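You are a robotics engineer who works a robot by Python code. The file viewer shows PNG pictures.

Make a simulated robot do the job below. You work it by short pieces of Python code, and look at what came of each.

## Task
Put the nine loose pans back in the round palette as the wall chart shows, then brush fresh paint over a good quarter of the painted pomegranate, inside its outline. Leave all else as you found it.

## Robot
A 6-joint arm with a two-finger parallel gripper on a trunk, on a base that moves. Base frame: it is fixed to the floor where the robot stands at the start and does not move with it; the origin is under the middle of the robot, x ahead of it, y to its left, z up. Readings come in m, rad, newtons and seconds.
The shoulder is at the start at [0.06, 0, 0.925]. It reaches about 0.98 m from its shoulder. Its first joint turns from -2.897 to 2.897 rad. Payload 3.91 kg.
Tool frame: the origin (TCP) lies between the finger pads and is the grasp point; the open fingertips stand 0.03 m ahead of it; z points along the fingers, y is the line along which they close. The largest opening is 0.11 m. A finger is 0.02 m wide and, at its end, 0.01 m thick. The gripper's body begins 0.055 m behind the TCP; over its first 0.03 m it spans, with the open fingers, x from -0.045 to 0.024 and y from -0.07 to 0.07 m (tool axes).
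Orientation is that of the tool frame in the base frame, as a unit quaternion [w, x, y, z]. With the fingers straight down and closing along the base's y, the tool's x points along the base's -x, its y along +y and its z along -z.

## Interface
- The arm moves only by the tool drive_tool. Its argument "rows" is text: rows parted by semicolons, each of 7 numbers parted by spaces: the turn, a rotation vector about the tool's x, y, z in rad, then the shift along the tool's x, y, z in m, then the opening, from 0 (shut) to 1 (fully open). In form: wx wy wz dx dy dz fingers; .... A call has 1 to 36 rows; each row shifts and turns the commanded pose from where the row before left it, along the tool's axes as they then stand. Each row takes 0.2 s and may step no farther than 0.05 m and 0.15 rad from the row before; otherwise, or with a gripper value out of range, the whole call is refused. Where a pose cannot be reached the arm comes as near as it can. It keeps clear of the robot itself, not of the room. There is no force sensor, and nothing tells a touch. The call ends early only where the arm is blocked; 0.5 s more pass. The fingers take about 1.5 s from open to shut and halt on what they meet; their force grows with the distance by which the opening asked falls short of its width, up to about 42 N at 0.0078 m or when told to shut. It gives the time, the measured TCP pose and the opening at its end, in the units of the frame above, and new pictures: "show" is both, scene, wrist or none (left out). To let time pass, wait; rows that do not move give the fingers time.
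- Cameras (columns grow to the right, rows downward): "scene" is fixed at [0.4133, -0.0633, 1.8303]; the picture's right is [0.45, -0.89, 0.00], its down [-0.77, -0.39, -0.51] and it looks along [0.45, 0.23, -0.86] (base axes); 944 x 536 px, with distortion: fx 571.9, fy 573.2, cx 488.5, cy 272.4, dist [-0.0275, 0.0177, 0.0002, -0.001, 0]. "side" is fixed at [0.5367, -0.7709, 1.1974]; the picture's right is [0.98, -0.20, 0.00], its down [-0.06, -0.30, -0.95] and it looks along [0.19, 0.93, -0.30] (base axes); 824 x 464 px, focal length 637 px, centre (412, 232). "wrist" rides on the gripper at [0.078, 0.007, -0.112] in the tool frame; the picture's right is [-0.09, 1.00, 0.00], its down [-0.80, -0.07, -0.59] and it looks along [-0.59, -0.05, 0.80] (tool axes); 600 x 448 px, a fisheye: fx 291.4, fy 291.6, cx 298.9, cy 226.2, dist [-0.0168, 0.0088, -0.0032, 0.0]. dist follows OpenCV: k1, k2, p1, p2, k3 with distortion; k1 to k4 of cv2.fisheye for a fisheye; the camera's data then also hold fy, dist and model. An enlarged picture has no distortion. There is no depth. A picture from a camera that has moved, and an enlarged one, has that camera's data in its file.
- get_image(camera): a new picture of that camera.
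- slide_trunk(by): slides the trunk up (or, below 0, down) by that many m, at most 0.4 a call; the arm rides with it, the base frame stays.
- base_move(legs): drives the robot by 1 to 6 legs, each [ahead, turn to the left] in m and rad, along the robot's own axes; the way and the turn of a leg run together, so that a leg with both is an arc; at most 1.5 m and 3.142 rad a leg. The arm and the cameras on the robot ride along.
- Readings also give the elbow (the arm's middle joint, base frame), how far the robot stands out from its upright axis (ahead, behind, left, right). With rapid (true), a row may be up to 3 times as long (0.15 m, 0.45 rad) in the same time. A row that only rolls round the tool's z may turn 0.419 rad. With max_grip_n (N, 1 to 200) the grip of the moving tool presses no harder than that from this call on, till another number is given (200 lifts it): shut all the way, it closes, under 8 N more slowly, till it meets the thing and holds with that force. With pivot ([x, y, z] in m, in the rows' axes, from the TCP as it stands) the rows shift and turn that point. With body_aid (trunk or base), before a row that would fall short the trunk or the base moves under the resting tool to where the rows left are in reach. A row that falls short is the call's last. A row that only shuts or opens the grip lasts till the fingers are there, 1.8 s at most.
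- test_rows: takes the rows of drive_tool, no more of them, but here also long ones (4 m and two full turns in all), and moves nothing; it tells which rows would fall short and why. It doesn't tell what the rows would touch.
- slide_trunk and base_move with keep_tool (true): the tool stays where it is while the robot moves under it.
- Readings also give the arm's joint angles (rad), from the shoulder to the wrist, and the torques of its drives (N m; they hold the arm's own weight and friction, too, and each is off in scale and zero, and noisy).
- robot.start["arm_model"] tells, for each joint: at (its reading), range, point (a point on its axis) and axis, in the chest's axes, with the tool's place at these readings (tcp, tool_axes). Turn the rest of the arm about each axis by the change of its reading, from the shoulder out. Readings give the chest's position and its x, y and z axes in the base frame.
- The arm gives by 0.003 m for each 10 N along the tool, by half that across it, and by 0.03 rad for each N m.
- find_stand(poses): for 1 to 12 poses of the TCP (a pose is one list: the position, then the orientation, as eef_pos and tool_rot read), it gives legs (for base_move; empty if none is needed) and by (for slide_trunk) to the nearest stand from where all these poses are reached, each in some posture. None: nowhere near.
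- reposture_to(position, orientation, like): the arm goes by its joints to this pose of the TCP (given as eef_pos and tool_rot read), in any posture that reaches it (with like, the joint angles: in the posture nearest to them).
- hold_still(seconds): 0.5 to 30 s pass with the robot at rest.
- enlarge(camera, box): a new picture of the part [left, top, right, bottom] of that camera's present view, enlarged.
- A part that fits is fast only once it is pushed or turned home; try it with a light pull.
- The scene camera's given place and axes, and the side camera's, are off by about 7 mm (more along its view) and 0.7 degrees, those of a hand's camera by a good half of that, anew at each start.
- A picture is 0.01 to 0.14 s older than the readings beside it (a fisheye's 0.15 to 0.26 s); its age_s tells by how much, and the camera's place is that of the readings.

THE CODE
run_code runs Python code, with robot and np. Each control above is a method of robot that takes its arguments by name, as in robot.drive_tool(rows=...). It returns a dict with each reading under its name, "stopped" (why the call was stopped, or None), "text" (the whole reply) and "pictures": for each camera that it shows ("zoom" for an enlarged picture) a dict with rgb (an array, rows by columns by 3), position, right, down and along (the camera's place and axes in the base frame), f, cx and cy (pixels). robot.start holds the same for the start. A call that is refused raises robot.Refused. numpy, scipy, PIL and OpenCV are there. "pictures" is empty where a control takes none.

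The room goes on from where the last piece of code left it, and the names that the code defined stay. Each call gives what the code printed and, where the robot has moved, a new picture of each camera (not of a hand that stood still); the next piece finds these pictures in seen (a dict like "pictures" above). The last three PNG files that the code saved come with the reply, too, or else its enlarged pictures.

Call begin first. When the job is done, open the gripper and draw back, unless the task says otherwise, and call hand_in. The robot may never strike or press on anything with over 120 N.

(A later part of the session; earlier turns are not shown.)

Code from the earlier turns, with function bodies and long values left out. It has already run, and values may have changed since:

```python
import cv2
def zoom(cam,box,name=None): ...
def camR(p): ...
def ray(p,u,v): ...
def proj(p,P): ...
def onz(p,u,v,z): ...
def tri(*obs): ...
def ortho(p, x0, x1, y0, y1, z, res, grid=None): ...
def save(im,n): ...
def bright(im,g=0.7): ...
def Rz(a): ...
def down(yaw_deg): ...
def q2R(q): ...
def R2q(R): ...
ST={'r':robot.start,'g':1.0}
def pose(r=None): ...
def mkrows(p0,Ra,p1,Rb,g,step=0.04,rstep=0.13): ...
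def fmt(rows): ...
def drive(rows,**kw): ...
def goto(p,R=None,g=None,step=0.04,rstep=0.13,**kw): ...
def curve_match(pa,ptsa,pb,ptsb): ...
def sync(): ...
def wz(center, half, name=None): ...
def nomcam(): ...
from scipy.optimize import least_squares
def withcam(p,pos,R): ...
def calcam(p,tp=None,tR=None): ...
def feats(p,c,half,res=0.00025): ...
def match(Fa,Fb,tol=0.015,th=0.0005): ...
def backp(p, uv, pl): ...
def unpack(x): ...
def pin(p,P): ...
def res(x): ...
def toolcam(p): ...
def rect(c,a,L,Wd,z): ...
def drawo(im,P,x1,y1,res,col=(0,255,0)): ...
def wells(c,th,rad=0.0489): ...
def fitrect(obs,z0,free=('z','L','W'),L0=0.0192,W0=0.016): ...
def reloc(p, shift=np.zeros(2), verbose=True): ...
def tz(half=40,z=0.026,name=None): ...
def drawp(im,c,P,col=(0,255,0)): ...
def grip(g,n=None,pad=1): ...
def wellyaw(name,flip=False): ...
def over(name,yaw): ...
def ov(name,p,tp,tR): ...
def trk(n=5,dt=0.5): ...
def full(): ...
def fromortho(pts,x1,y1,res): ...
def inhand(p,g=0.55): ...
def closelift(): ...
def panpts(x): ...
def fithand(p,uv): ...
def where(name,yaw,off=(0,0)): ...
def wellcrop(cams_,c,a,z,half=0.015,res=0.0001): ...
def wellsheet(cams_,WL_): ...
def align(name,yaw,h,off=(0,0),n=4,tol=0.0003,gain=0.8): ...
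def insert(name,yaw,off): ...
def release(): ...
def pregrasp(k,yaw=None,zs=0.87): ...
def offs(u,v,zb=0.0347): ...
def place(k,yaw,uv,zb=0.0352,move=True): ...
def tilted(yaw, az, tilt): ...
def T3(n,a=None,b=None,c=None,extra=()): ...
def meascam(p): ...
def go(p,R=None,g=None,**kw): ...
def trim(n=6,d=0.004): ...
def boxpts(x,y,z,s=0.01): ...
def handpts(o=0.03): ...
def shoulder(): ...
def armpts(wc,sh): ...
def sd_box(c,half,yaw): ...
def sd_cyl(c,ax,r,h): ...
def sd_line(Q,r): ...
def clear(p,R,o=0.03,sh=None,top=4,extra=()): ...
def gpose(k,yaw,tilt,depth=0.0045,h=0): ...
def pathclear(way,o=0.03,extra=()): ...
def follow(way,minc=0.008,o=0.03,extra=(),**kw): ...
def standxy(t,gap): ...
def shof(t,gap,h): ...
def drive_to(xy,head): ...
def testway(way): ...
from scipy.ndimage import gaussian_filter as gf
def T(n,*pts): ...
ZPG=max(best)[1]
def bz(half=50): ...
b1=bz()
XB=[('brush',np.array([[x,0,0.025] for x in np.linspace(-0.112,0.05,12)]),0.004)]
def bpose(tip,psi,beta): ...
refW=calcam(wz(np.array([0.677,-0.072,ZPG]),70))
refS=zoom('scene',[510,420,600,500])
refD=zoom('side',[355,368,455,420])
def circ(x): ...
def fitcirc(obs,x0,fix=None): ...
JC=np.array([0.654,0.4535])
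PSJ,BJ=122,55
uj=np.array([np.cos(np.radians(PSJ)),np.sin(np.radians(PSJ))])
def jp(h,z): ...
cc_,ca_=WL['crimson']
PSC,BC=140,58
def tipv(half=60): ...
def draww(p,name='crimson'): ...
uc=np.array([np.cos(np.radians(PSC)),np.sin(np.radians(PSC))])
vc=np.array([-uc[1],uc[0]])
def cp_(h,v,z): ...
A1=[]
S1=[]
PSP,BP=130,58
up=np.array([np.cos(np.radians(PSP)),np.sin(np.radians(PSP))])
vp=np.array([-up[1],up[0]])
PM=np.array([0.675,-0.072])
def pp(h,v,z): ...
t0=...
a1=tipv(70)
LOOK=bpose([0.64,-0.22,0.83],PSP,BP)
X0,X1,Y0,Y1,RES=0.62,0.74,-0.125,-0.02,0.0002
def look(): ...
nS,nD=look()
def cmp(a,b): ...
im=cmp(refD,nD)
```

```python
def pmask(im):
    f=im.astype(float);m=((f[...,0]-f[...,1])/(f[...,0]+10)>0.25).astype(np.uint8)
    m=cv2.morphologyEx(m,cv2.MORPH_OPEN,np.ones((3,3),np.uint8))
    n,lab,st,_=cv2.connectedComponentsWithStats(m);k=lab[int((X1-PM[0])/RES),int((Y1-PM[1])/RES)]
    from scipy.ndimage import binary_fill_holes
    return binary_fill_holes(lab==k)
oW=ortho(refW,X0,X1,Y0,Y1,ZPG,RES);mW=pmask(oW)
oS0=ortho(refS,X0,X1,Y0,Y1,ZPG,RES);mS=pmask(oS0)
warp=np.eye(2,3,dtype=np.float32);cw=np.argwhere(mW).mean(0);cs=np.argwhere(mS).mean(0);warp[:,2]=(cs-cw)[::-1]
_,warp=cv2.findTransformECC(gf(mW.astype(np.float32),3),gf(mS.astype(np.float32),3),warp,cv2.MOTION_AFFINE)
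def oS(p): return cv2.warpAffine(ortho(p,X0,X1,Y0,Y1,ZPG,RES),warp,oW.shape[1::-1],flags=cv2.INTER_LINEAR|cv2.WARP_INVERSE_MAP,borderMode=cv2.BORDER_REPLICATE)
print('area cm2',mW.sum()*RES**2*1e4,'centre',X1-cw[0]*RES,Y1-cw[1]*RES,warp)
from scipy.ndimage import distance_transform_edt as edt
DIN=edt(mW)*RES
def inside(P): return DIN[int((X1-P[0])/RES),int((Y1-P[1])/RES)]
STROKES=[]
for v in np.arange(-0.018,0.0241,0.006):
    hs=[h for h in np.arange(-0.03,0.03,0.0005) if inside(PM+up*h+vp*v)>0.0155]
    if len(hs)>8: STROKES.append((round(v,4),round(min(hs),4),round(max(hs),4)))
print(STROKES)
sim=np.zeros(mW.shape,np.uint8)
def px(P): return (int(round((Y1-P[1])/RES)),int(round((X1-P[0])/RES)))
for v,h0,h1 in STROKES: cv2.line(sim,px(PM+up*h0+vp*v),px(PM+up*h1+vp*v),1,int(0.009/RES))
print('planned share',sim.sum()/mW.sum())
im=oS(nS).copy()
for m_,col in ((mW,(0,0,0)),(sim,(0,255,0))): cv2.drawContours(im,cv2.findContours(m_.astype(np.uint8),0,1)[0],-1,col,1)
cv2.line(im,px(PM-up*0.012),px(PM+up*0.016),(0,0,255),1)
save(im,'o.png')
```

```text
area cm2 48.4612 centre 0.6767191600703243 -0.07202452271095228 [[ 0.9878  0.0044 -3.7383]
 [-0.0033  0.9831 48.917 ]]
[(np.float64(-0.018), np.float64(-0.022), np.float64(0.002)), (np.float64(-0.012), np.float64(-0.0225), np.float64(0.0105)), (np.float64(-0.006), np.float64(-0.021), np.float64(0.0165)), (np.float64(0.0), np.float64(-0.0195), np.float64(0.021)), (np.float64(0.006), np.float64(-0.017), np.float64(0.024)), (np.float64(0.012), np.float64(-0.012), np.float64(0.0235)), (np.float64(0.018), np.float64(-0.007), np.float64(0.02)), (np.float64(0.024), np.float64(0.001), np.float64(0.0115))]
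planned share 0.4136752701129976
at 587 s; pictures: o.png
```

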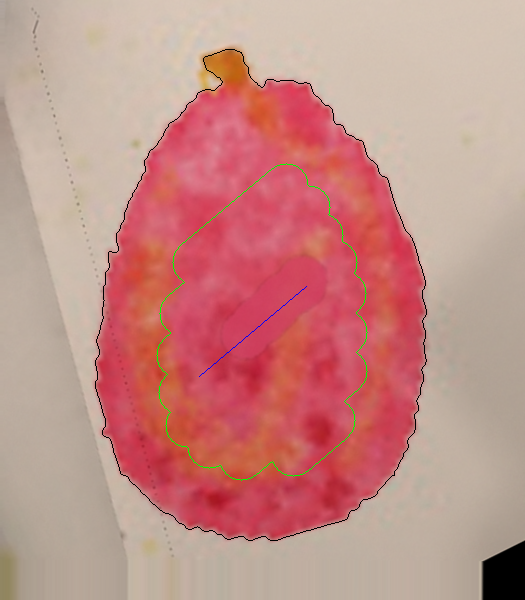

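```python
print(grip(0,32,pad=1))
STROKES=[]
for v in np.arange(-0.018,0.0181,0.006):
    hs=[h for h in np.arange(-0.03,0.03,0.0005) if inside(PM+up*h+vp*v)>0.0162]
    STROKES.append((float(round(v,4)),float(round(min(hs),4)),float(round(max(hs),4))))
def stroke(v,h0,h1,z=0.7612):
    go(*pp(h0,v,0.769),step=0.015)
    go(*pp(h0,v,z),step=0.003);t=[ST['r']['joint torques'][5]]
    go(*pp((h0+h1)/2,v,z),step=0.003);t.append(ST['r']['joint torques'][5])
    go(*pp(h1,v,z),step=0.003);t.append(ST['r']['joint torques'][5])
    go(*pp(h1,v,0.769),step=0.004);t.append(ST['r']['joint torques'][5])
    print(v,h0,h1,t)
def fresh(p,name='o.png'):
    A=oS(refS).astype(float);B=oS(p).astype(float)
    d=gf(np.log(B+5)-np.log(A+5),(1.2,1.2,0));d-=np.median(d[(DIN>0.001)&(DIN<0.005)],0)
    vis=np.clip(128+d*400,0,255).astype(np.uint8)
    b=B.astype(np.uint8).copy()
    for i in (vis,b): cv2.drawContours(i,cv2.findContours(mW.astype(np.uint8),0,1)[0],-1,(0,0,0),1)
    save(np.hstack([A.astype(np.uint8),b,vis]),name);return d,B
LOOK=bpose([0.62,-0.27,0.84],PSP,BP)
follow([pp(STROKES[6][1],STROKES[6][0],0.80)],o=0.007,extra=XB,step=0.03,minc=0.02)
for s_ in STROKES[::-1][:4]: stroke(*s_)
nS,nD=look();d,B=fresh(nS)
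b2=bz();save(np.hstack([b1['rgb'],b2['rgb']]),'p.png')
```

```text
0.0064
clear [(0.082, 'wrist', 'lamphead')]
0.018 -0.006 0.019 [-0.03, 0.82, 0.9, 0.69]
0.012 -0.0115 0.023 [0.79, 0.88, 0.71, 0.92]
0.006 -0.016 0.023 [0.8, 0.77, 0.74, 0.88]
0.0 -0.0185 0.0205 [0.84, 0.83, 0.81, 0.84]
clear [(0.06, 'rack', 'lampbase'), (0.07, 'wrist', 'lamphead')]
at 615 s; pictures: scene, wrist, side, o.png, p.png
```

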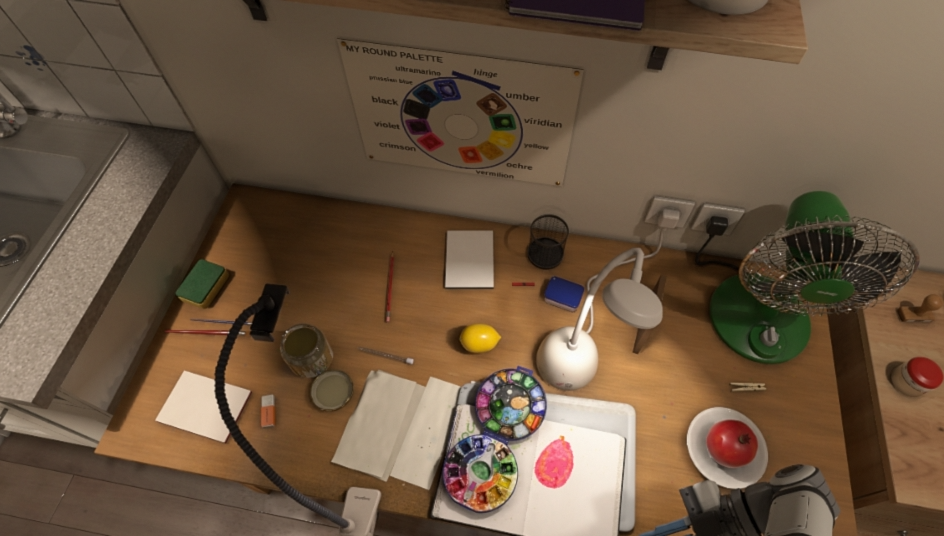

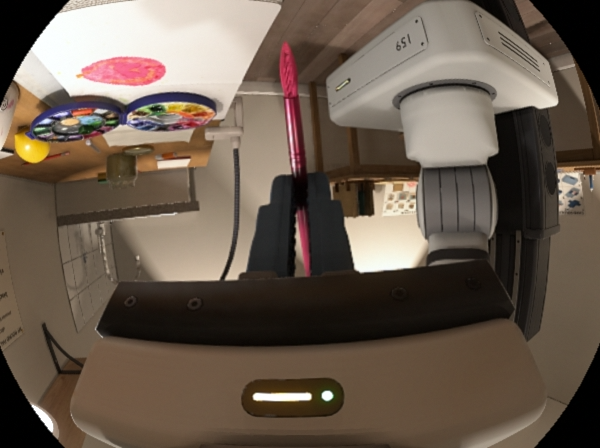

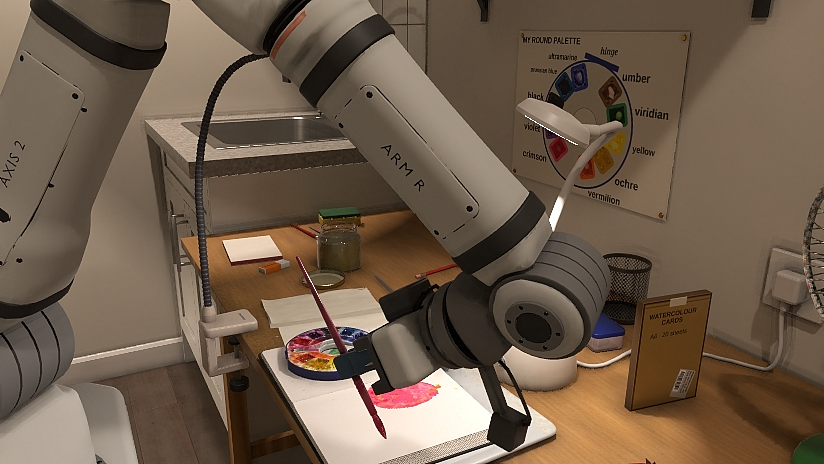

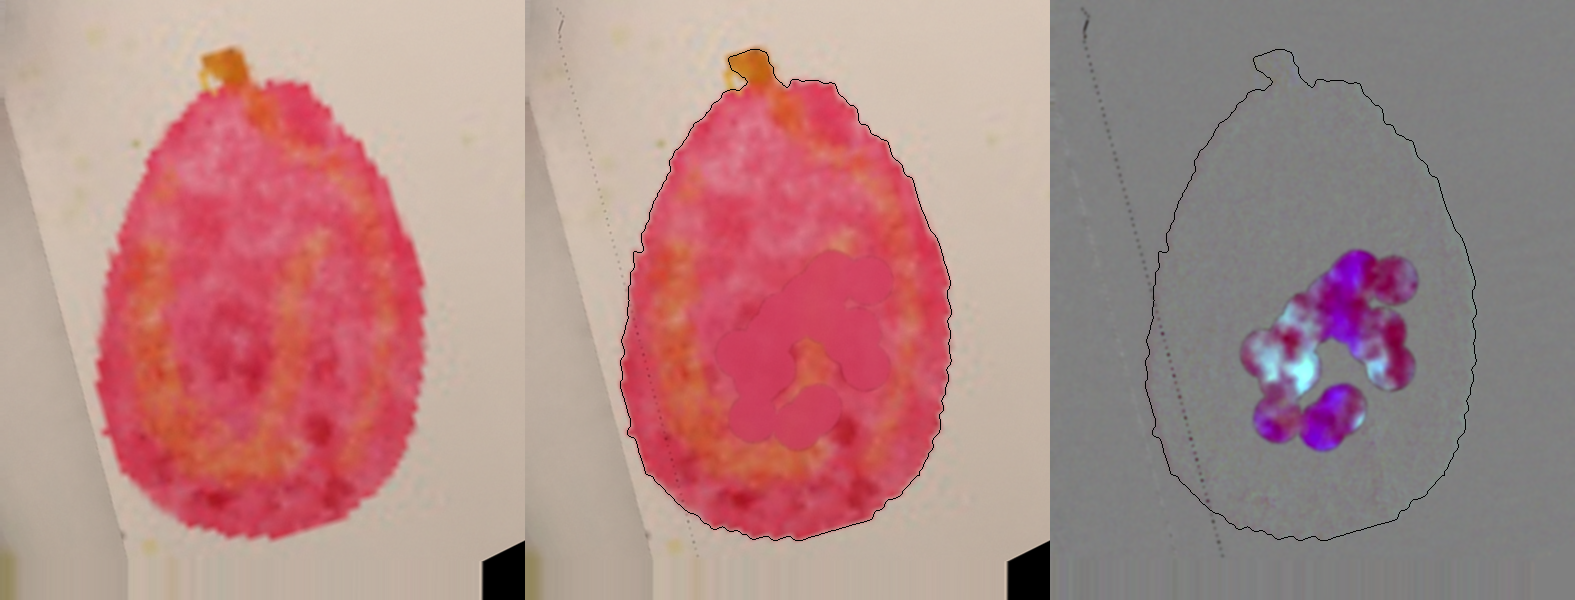

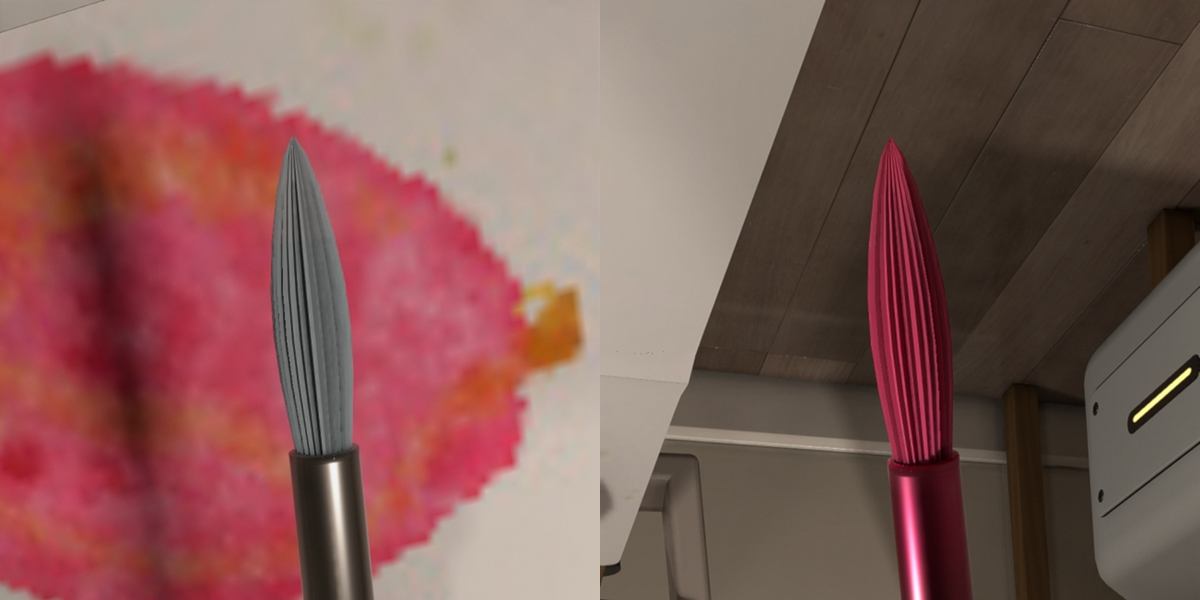

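```python
def fitbrush(p,tip,fer):
    c=toolcam(p)
    def pts(x):
        d=np.array([np.cos(x[0]),0,-np.sin(x[0])]);o=np.array([x[1],0.0003,0.0248])
        return np.array([o+d*0.0777,o+d*0.0525])
    s=least_squares(lambda x:(proj(c,pts(x))-np.array([tip,fer]))[:,1],[0,0],x_scale=[.1,1e-3]);print('pivot deg',np.degrees(s.x[0]),'slide',s.x[1],pts(s.x)[0]);return pts(s.x)[0]
fitbrush(b1,(293,138),(324,453))
BT=fitbrush(b2,(291,138),(324,463))
def tq(): return ST['r']['joint torques'][5]
ZC={'z':0.7635}
def sidestroke(h,v0,v1,ds=0.0035):
    z=ZC['z']+0.002
    go(*pp(h,v0,z+0.005),step=0.015);go(*pp(h,v0,z),step=0.003,pad=1);free=tq()
    for i in range(12):
        if tq()<0.62: break
        z-=0.0005;go(*pp(h,v0,z))
    L=[(round(z*1000-760,1),tq())]
    n=int(np.ceil(abs(v1-v0)/ds))
    for v in np.linspace(v0,v1,n+1)[1:]:
        go(*pp(h,v,z))
        for i in range(3):
            if tq()<0.68: break
            z-=0.0004;go(*pp(h,v,z))
        L.append((round(z*1000-760,1),tq()))
        if tq()<0.3: z+=0.0004
        assert z>0.755
    ZC['z']=z
    go(*pp(h,v1,z+0.007),step=0.004);print(round(h,4),'free',free,L)
SS=[]
for h in np.arange(-0.018,0.0201,0.006):
    vs=[v for v in np.arange(-0.022,0.022,0.0005) if inside(PM+up*h+vp*v)>0.0165]
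    SS.append((float(h),float(min(vs)),float(max(vs))))
print(np.round(SS,4))
follow([pp(SS[3][0],SS[3][1],0.80)],o=0.007,extra=XB,step=0.03,minc=0.02)
print(clear(*pp(SS[0][0],SS[0][1],0.76),o=0.007,top=1),clear(*pp(SS[2][0],SS[2][1],0.76),o=0.007,top=1))
for s_ in SS[3:5]: sidestroke(*s_)
nS,nD=look();d,B=fresh(nS)
b3=bz();save(np.hstack([b2['rgb'],b3['rgb']]),'p.png')
```

```text
pivot deg -0.050041773745831075 slide 5.177959295267381e-05 [0.0778 0.0003 0.0249]
pivot deg 5.766057504371401 slide 0.0004463030168620328 [0.0778 0.0003 0.017 ]
[[-0.018  -0.022   0.003 ]
 [-0.012  -0.022   0.0105]
 [-0.006  -0.022   0.0175]
 [ 0.     -0.0185  0.0215]
 [ 0.006  -0.014   0.0215]
 [ 0.012  -0.009   0.0215]
 [ 0.018  -0.003   0.0185]]
clear [(0.062, 'forearm', 'lamphead')]
[(0.025, 'rack', 'lampbase')] [(0.03, 'rack', 'lampbase')]
0.0 free 0.66 [(4.0, 0.19), (3.6, 0.24), (4.0, 0.66), (3.2, 0.23), (3.6, 0.4), (3.2, 0.26), (3.6, 0.37), (2.8, 0.23), (2.4, 0.23), (2.4, 0.23), (2.0, 0.2), (2.4, 0.57), (2.0, 0.22)]
0.006 free 0.76 [(2.4, 0.28), (1.6, 0.3), (1.6, 0.44), (1.6, 0.59), (0.8, 0.16), (1.2, 0.66), (0.8, 0.23), (0.8, 0.28), (1.2, 0.67), (0.8, 0.28), (0.4, 0.14), (0.4, 0.6)]
clear [(0.072, 'rack', 'lampbase'), (0.087, 'rack', 'lampbase')]
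at 648 s; pictures: scene, wrist, side, o.png, p.png
```

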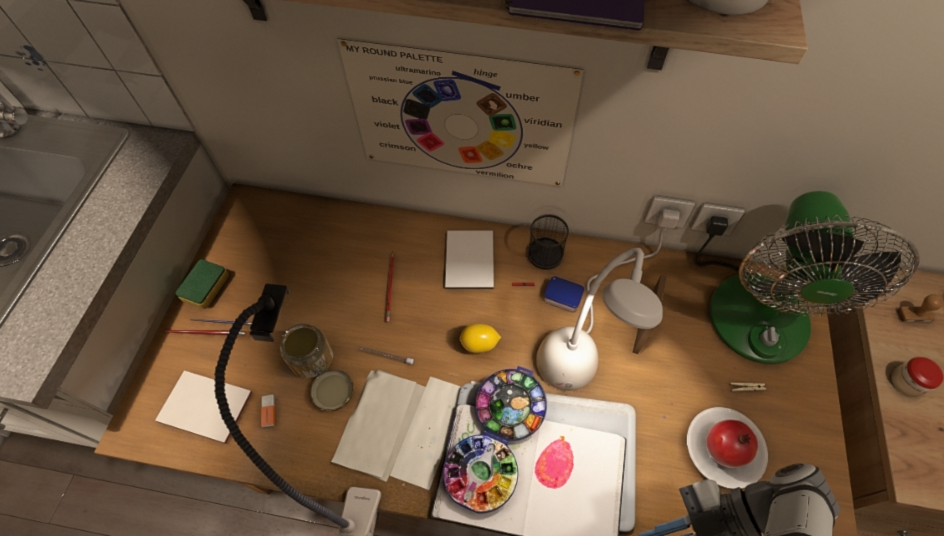

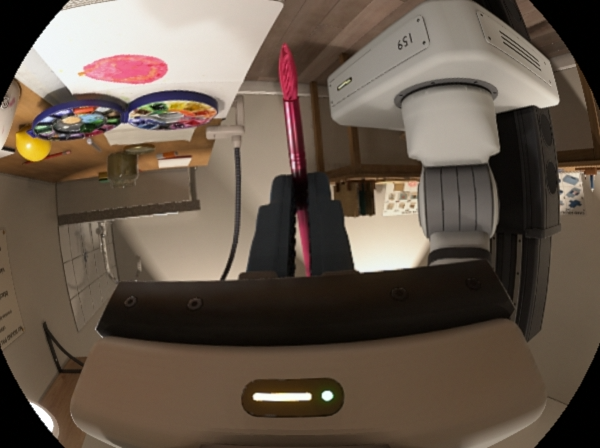

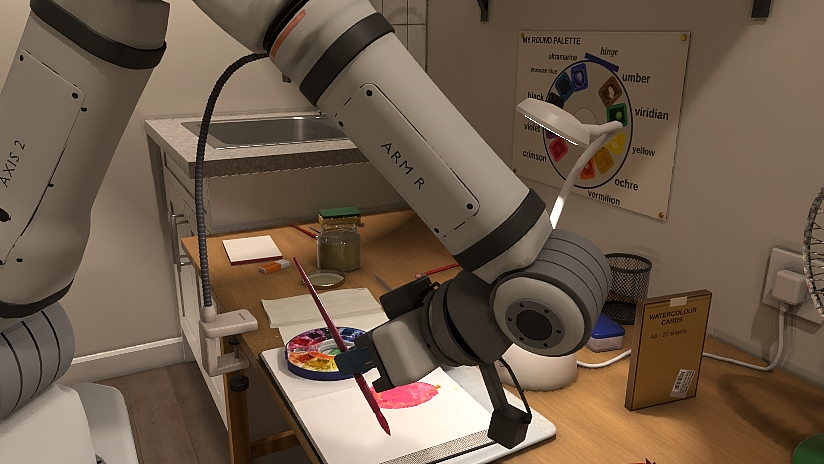

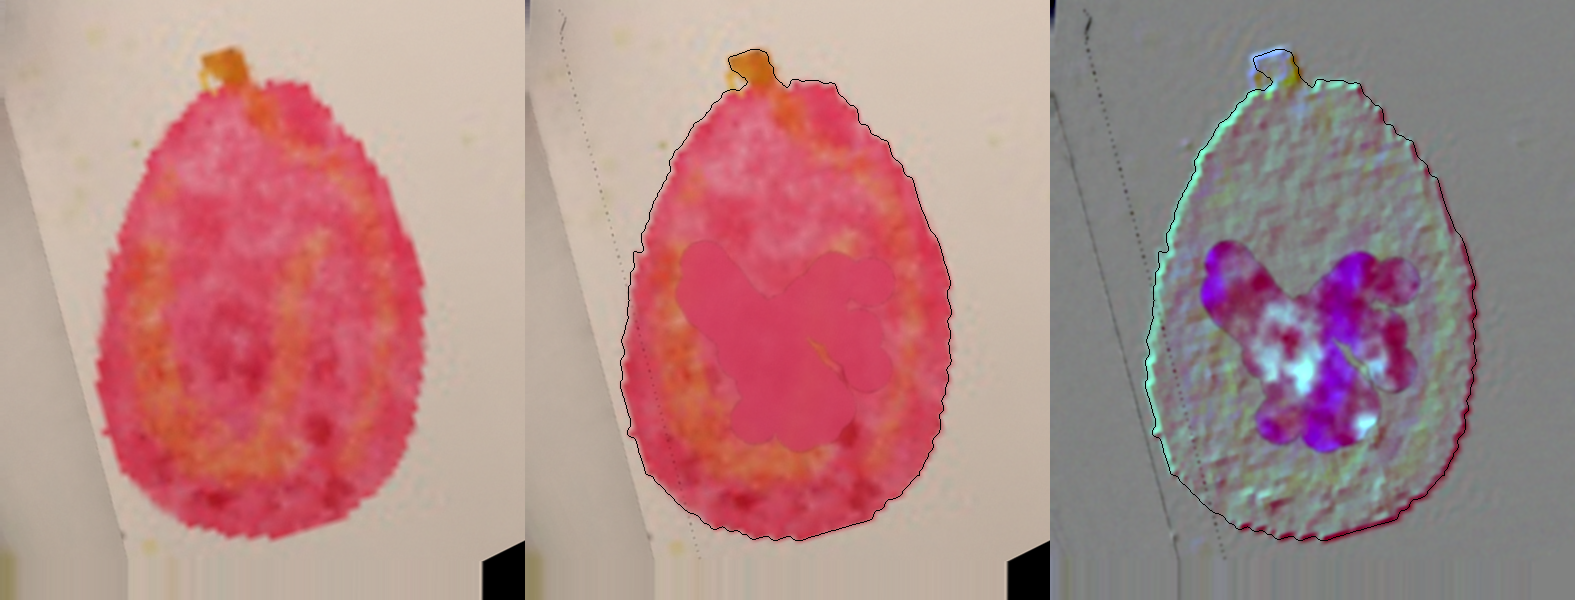

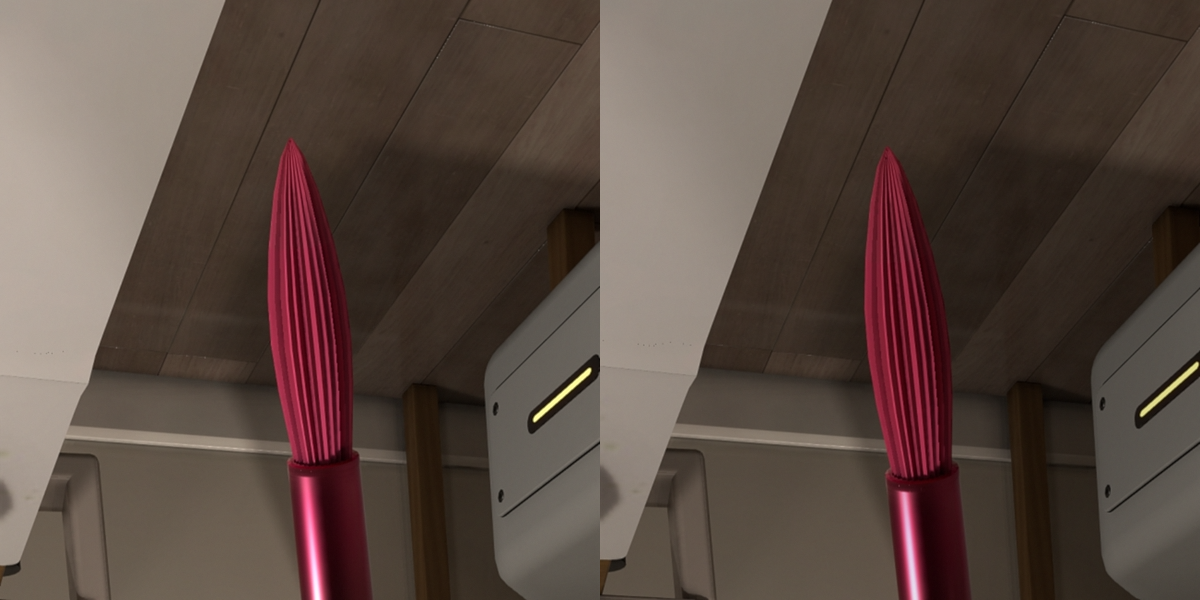

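```python
fitbrush(b3,(288,148),(322,476))
BT=np.array([0.077,0.0003,0.0148]);ZC['z']=0.7628
def sidestroke(h,v0,v1,ds=0.004):
    z=ZC['z']+0.0015
    go(*pp(h,v0,z+0.005),step=0.015);go(*pp(h,v0,z),step=0.003,pad=1);free=tq()
    for i in range(12):
        if tq()<0.68: break
        z-=0.0004;go(*pp(h,v0,z))
    L=[(round(z*1000-760,1),tq())]
    n=int(np.ceil(abs(v1-v0)/ds))
    for v in np.linspace(v0,v1,n+1)[1:]:
        if tq()<0.35: z+=0.0003
        go(*pp(h,v,z))
        for i in range(4):
            if tq()<0.72: break
            z-=0.0003;go(*pp(h,v,z))
        L.append((float(round(z*1000-760,1)),tq()))
        assert z>0.757
    ZC['z']=z
    go(*pp(h,v1,z+0.007),step=0.004);print(round(h,4),'free',free,L)
follow([pp(-0.004,-0.02,0.80)],o=0.007,extra=XB,step=0.03,minc=0.02)
sidestroke(-0.004,-0.021,0.018)
sidestroke(-0.011,-0.021,0.002)
nS,nD=look();d,B=fresh(nS)
b4=bz();save(np.hstack([b3['rgb'],b4['rgb']]),'p.png')
```

```text
pivot deg 9.895036345337587 slide 0.000576447991492357 [0.0771 0.0003 0.0114]
clear [(0.059, 'rack', 'lampbase')]
-0.004 free 0.69 [(2.3, 0.18), (2.6, 0.65), (2.6, 0.69), (2.0, 0.13), (2.3, 0.7), (2.3, 0.71), (2.3, 0.7), (1.7, 0.16), (2.0, 0.41), (2.0, 0.71), (1.4, 0.24)]
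-0.011 free 0.95 [(1.7, 0.18), (2.0, 0.71), (2.0, 0.61), (2.0, 0.63), (2.0, 0.58), (2.0, 0.63), (1.7, 0.58)]
clear [(0.051, 'rack', 'lampbase'), (0.068, 'rack', 'lampbase')]
at 671 s; pictures: scene, wrist, side, o.png, p.png
```

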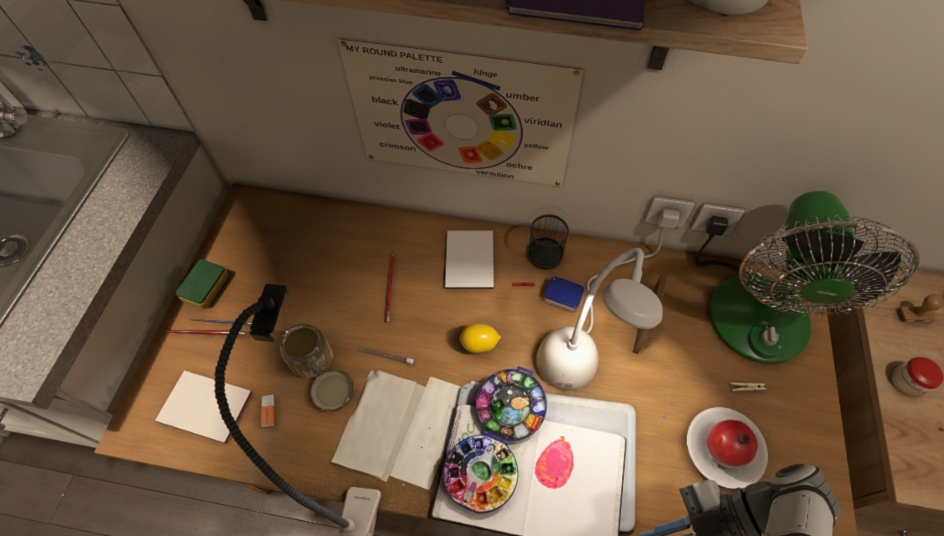

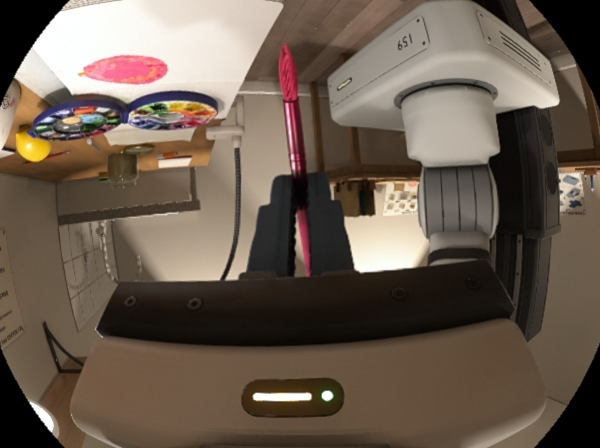

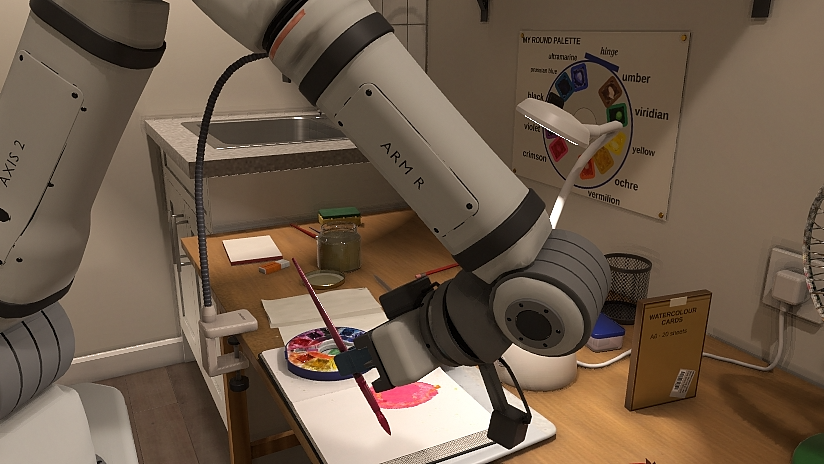

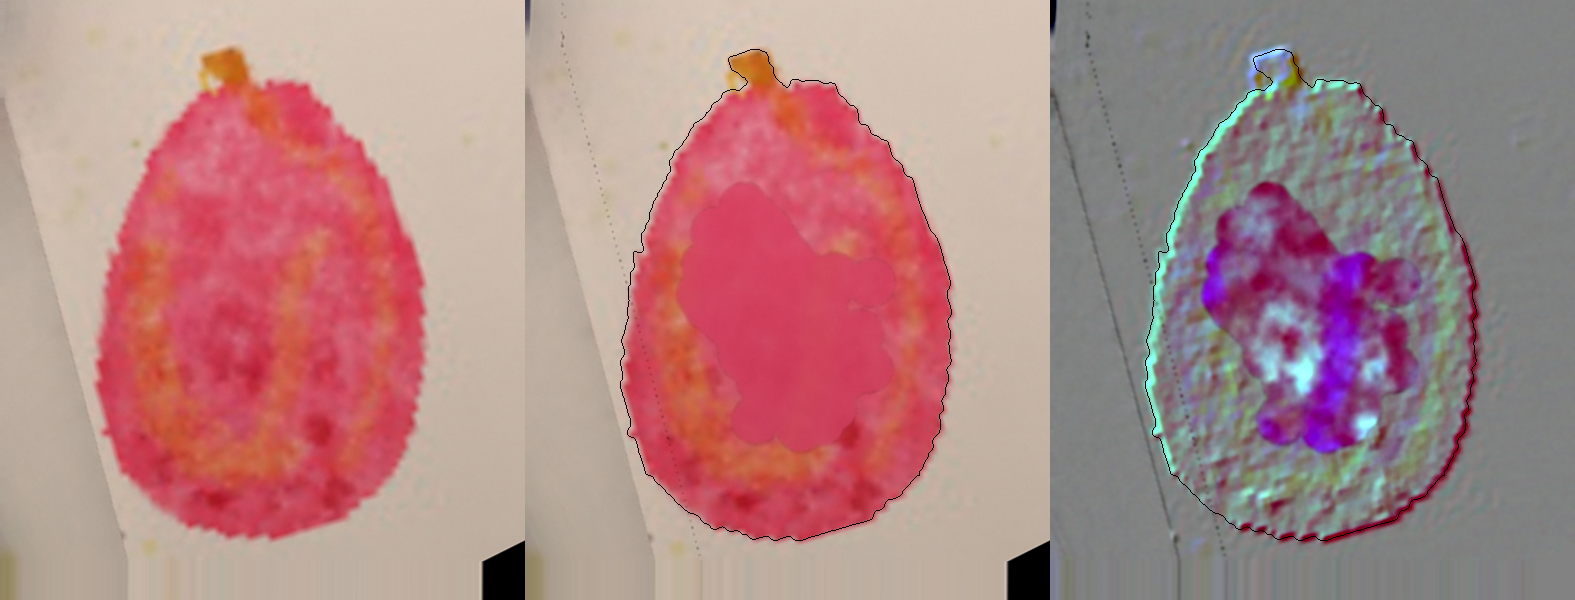

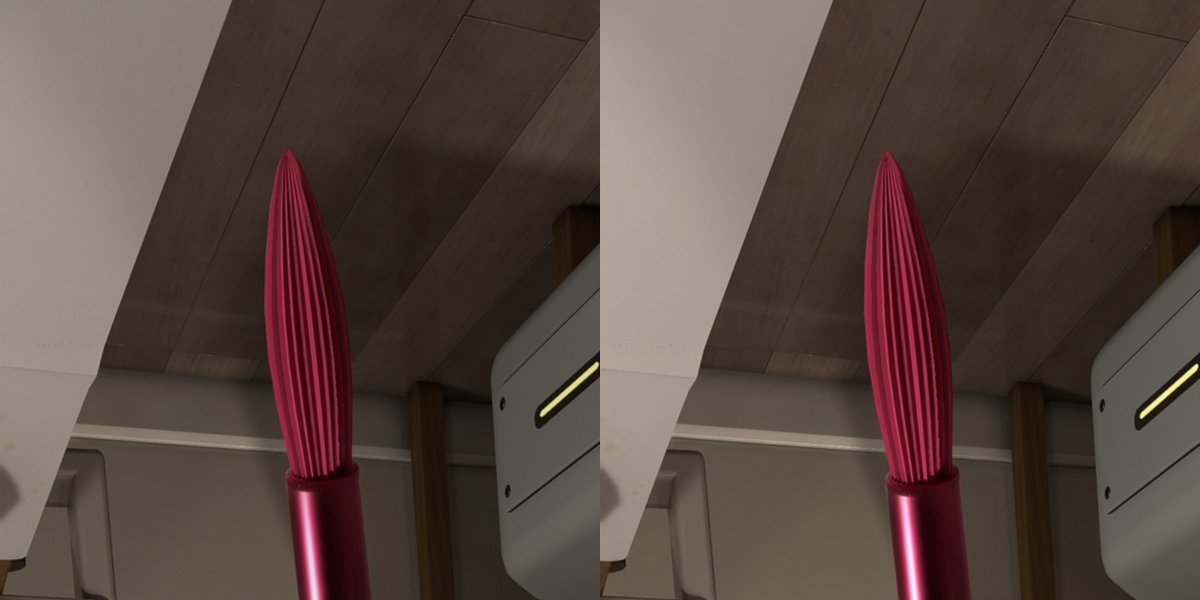

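```python
def share(p):
    A=oS(refS).astype(np.float32);B=oS(p).astype(np.float32)
    w=np.eye(2,3,dtype=np.float32)
    _,w=cv2.findTransformECC(gf(A[...,1],1.5),gf(B[...,1],1.5),w,cv2.MOTION_EUCLIDEAN,(3,100,1e-6),((DIN<0.006)&(edt(~mW)*RES<0.004)).astype(np.uint8),1)
    B=cv2.warpAffine(B,w,B.shape[1::-1],flags=cv2.INTER_LINEAR|cv2.WARP_INVERSE_MAP,borderMode=cv2.BORDER_REPLICATE)
    d=gf(np.log(B+5)-np.log(A+5),(1.2,1.2,0));d-=np.median(d[(DIN>0.002)&(DIN<0.006)],0)
    m=(np.linalg.norm(d,axis=2)>0.045)&(DIN>0.002)
    m=cv2.morphologyEx(m.astype(np.uint8),cv2.MORPH_OPEN,np.ones((3,3),np.uint8));m=cv2.morphologyEx(m,cv2.MORPH_CLOSE,np.ones((5,5),np.uint8))
    from scipy.ndimage import binary_fill_holes
    n,lab,st,_=cv2.connectedComponentsWithStats(m);m=binary_fill_holes(lab==1+st[1:,4].argmax())
    print('shift px',w[:,2],'share',m.sum()/mW.sum(),'cm2',m.sum()*RES**2*1e4,'min distance to outline mm',DIN[m].min()*1000)
    b=B.astype(np.uint8).copy();cv2.drawContours(b,cv2.findContours(m.astype(np.uint8),0,1)[0],-1,(0,255,0),1)
    save(np.hstack([B.astype(np.uint8),b,np.clip(128+d*400,0,255).astype(np.uint8)]),'o.png');return m
m=share(nS)
```

```text
shift px [2.6202 2.103 ] share 0.32339273480640185 cm2 15.671999999999999 min distance to outline mm 7.03420215802759
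at 671 s; pictures: o.png
```

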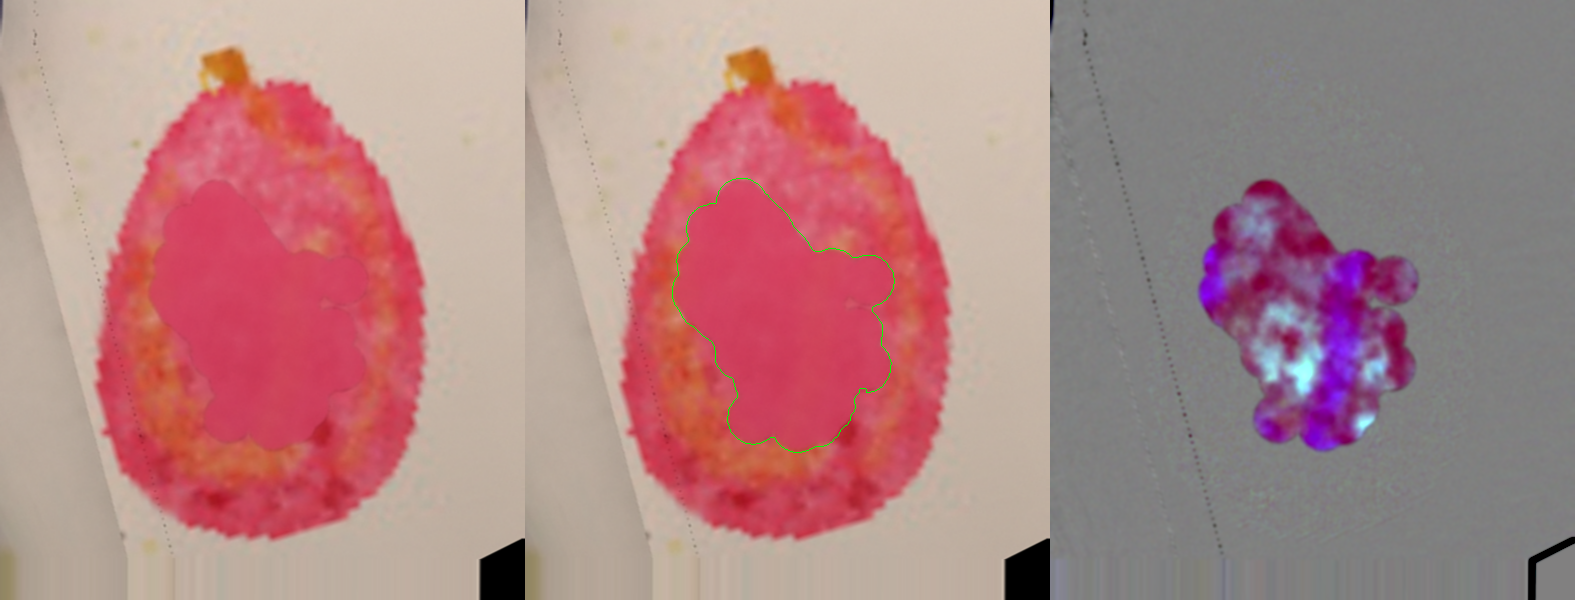

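```python
for h,v in [(-0.018,-0.018),(-0.018,0.0),(0.0165,-0.003),(0.0165,0.015)]: print(inside(PM+up*h+vp*v))
follow([pp(-0.018,-0.018,0.80)],o=0.007,extra=XB,step=0.03,minc=0.02)
sidestroke(-0.018,-0.018,0.0)
sidestroke(0.017,-0.003,0.015)
nS,nD=look();m=share(nS)
b5=bz();save(np.hstack([b4['rgb'],b5['rgb']]),'p.png')
```

```text
0.01984943324127921
0.01726267650163207
0.017961069010501575
0.02030270917882636
clear [(0.056, 'rack', 'lampbase')]
-0.018 free 0.7 [(1.6, 0.18), (1.9, 0.68), (1.6, 0.71), (1.0, 0.3), (0.7, 0.71), (0.1, 0.2)]
0.017 free 0.77 [(0.0, 0.09), (0.3, 0.64), (-0.3, 0.18), (0.0, 0.34), (0.0, 0.7), (0.0, 0.52)]
clear [(0.07, 'rack', 'lampbase'), (0.086, 'rack', 'lampbase')]
shift px [3.5012 2.8212] share 0.38463760699281074 cm2 18.64 min distance to outline mm 7.071067811865476
at 693 s; pictures: scene, wrist, side, o.png, p.png
```

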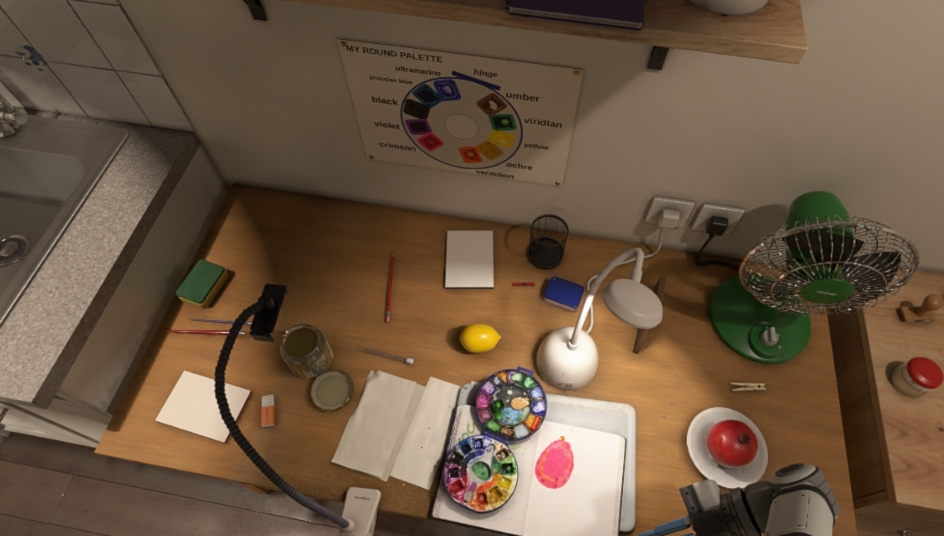

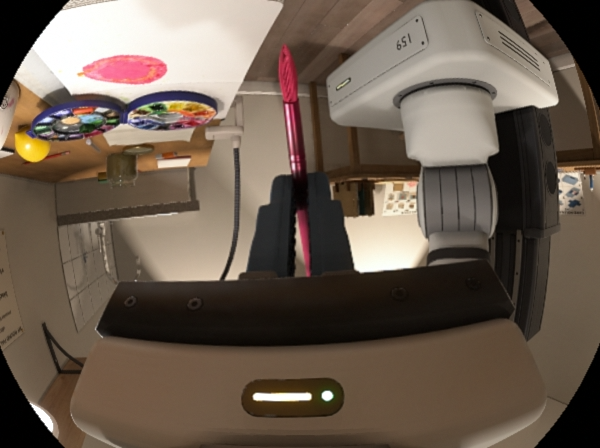

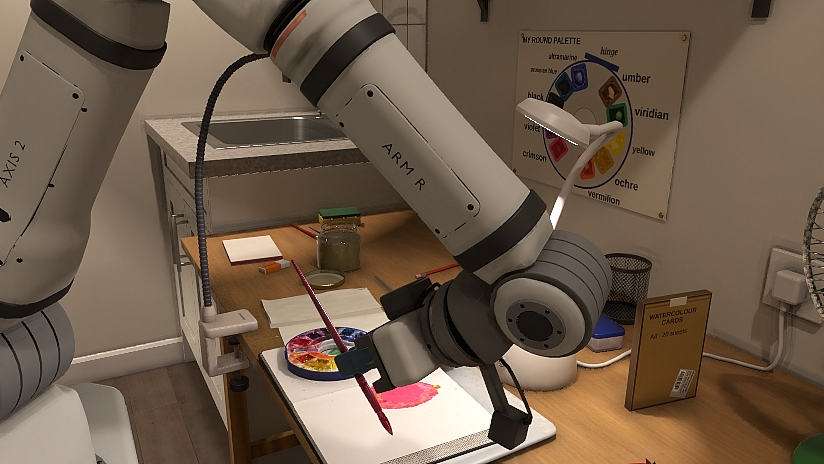

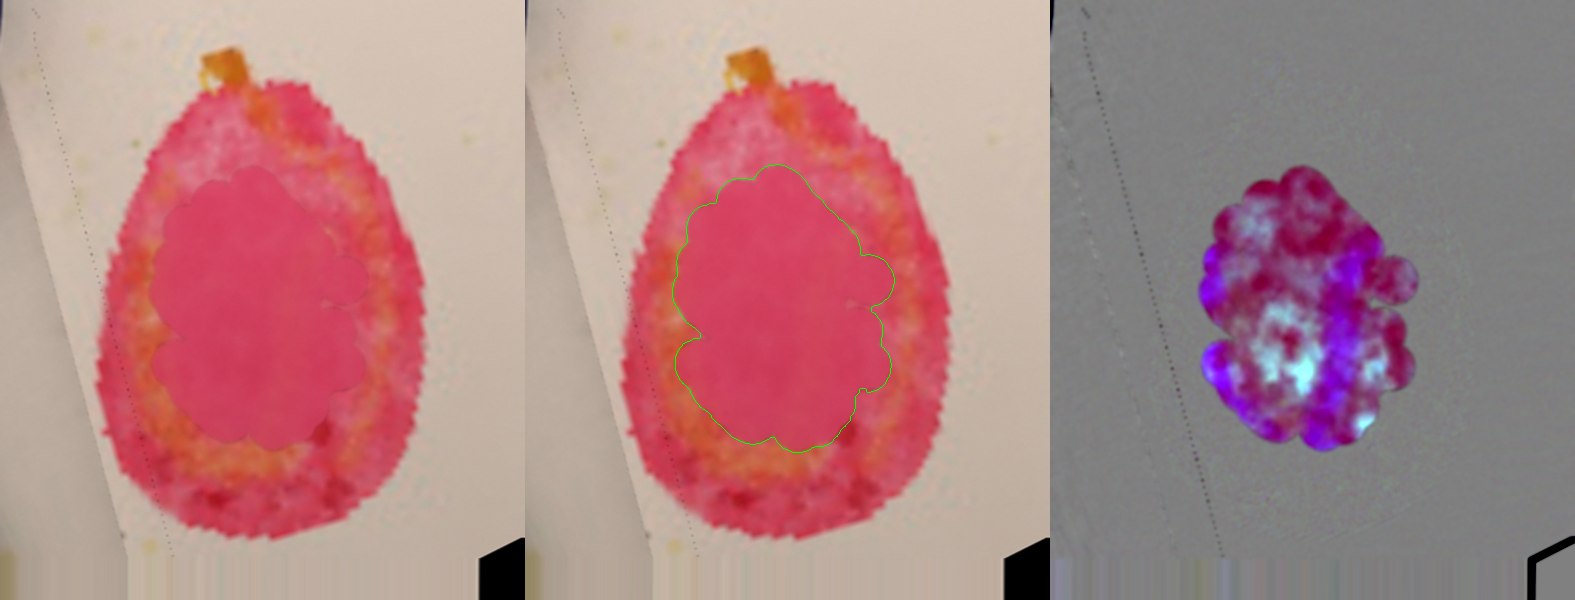

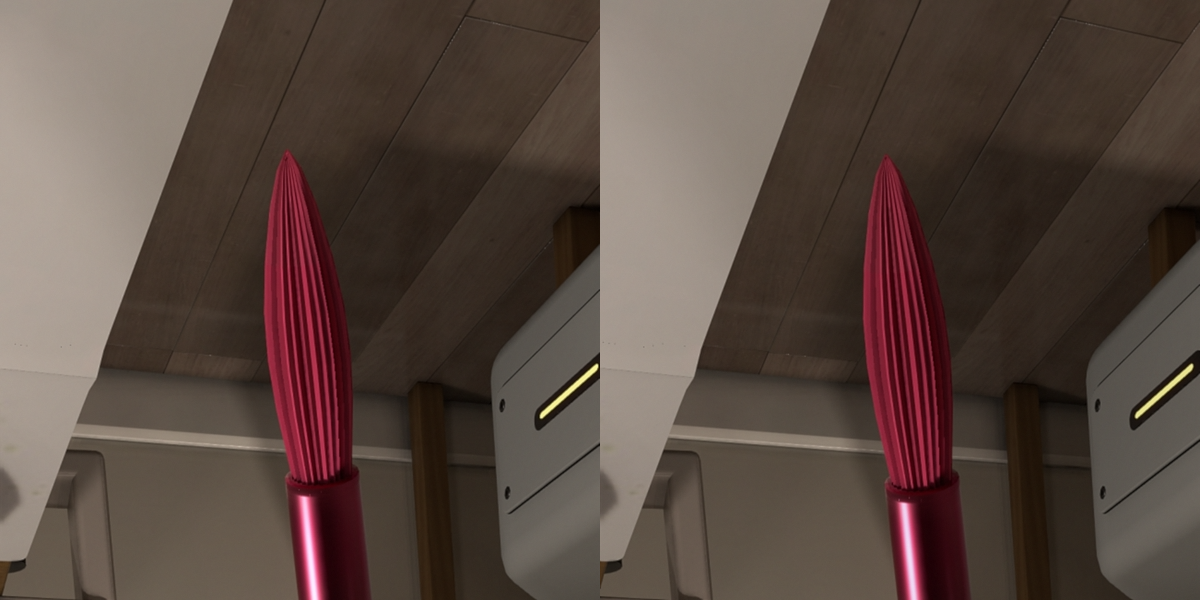

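```python
fitbrush(b5,(286,154),(321,485))
BT=np.array([0.0764,0.0003,0.0105]);PIV=np.degrees(np.arctan2(0.0248-BT[2],BT[0]));print(PIV)
XB=[('brush',np.array([[x*np.cos(np.radians(PIV)),0,0.0248-x*np.sin(np.radians(PIV))] for x in np.linspace(-0.112,0.05,12)]),0.004)]
BJ=62
print(clear(*jp(-0.016,0.786),o=0.007))
way=[bpose([0.60,-0.08,0.84],125,58),bpose([0.60,0.16,0.84],122,58),bpose([0.67,0.30,0.855],122,BJ),bpose([0.67,0.39,0.86],122,BJ),jp(-0.02,0.85),jp(-0.005,0.835)]
print(testway(way+[jp(-0.016,0.786)]))
follow(way,o=0.007,extra=XB,step=0.025,minc=0.02)
go(*jp(-0.010,0.812),step=0.008,pad=2)
a1=bz(70);jd1=zoom('side',[300,185,380,285])
save(bright(a1['rgb']),'p.png');save(bright(jd1['rgb']),'s.png')
```

```text
pivot deg 14.63579112908024 slide 0.0016137685723573076 [0.0768 0.0003 0.0052]
10.601542329785294
[(0.009, 'finger', 'jar'), (0.096, 'cam', 'lid'), (0.109, 'elbow', 'goose'), (0.113, 'elbow', 'holder')]
every row is in reach
clear [(0.106, 'wrist', 'lamphead'), (0.078, 'wrist', 'lamphead'), (0.1, 'finger', 'jar'), (0.052, 'brush', 'jar'), (0.041, 'brush', 'jar'), (0.026, 'brush', 'jar')]
at 703 s; pictures: scene, wrist, side, p.png, s.png
```

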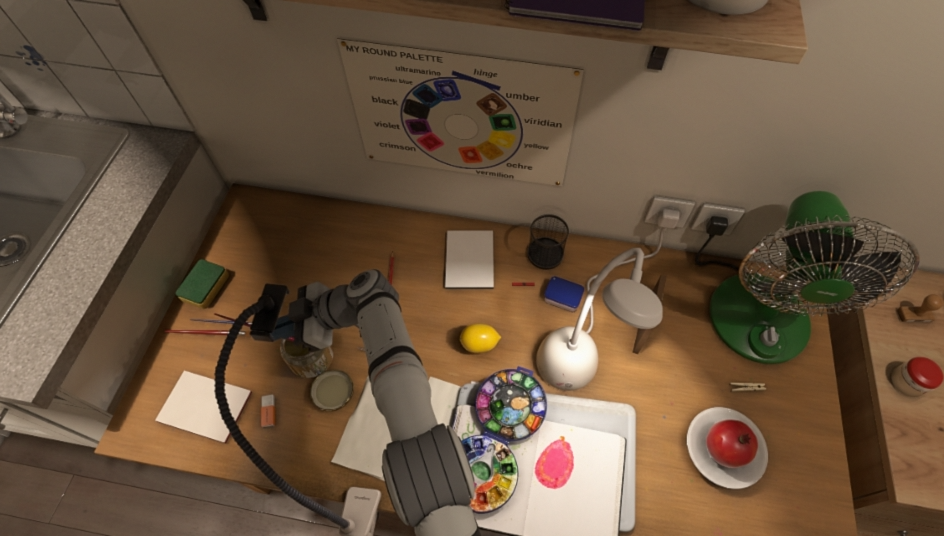

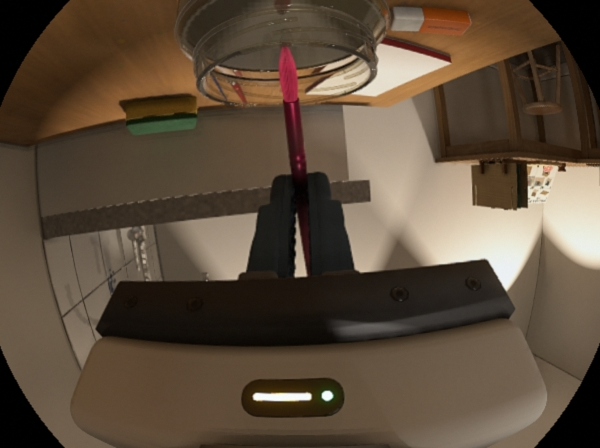

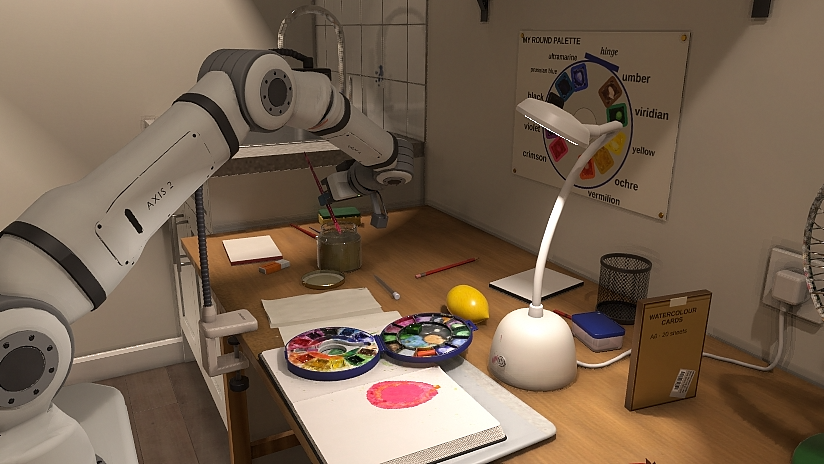

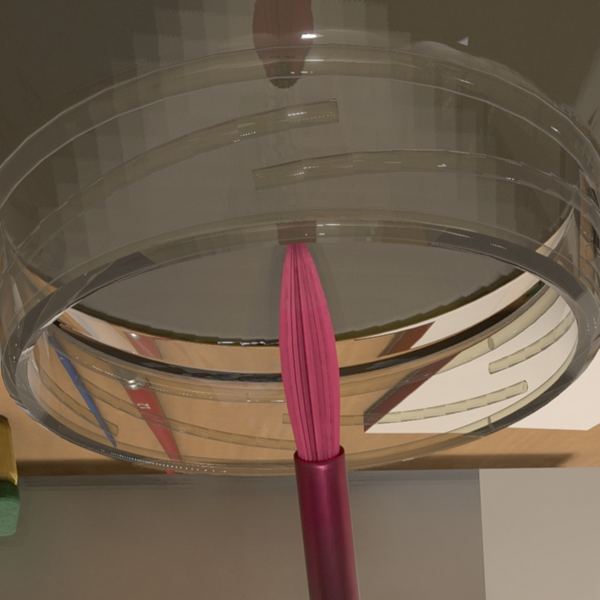

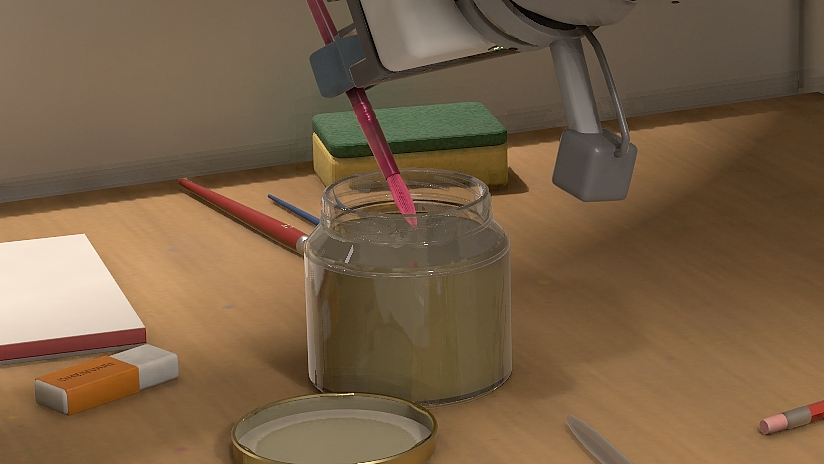

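```python
vj=np.array([-uj[1],uj[0]])
def jp2(h,v,z): return bpose(np.r_[JC+uj*h+vj*v,z],PSJ,BJ)
go(*jp(-0.016,0.787),step=0.006,pad=2)
jd2=zoom('side',[300,185,380,285])
for i in range(3):
    go(*jp2(-0.016,0.006,0.787),step=0.004);go(*jp2(-0.016,-0.006,0.787),step=0.004)
go(*jp(-0.016,0.787),step=0.004)
go(*jp(-0.008,0.82),step=0.008,pad=3)
a3=bz(70)
save(bright(a3['rgb']),'p.png');save(bright(jd2['rgb']),'s.png')
```

```text
at 714 s; pictures: scene, wrist, side, p.png, s.png
```

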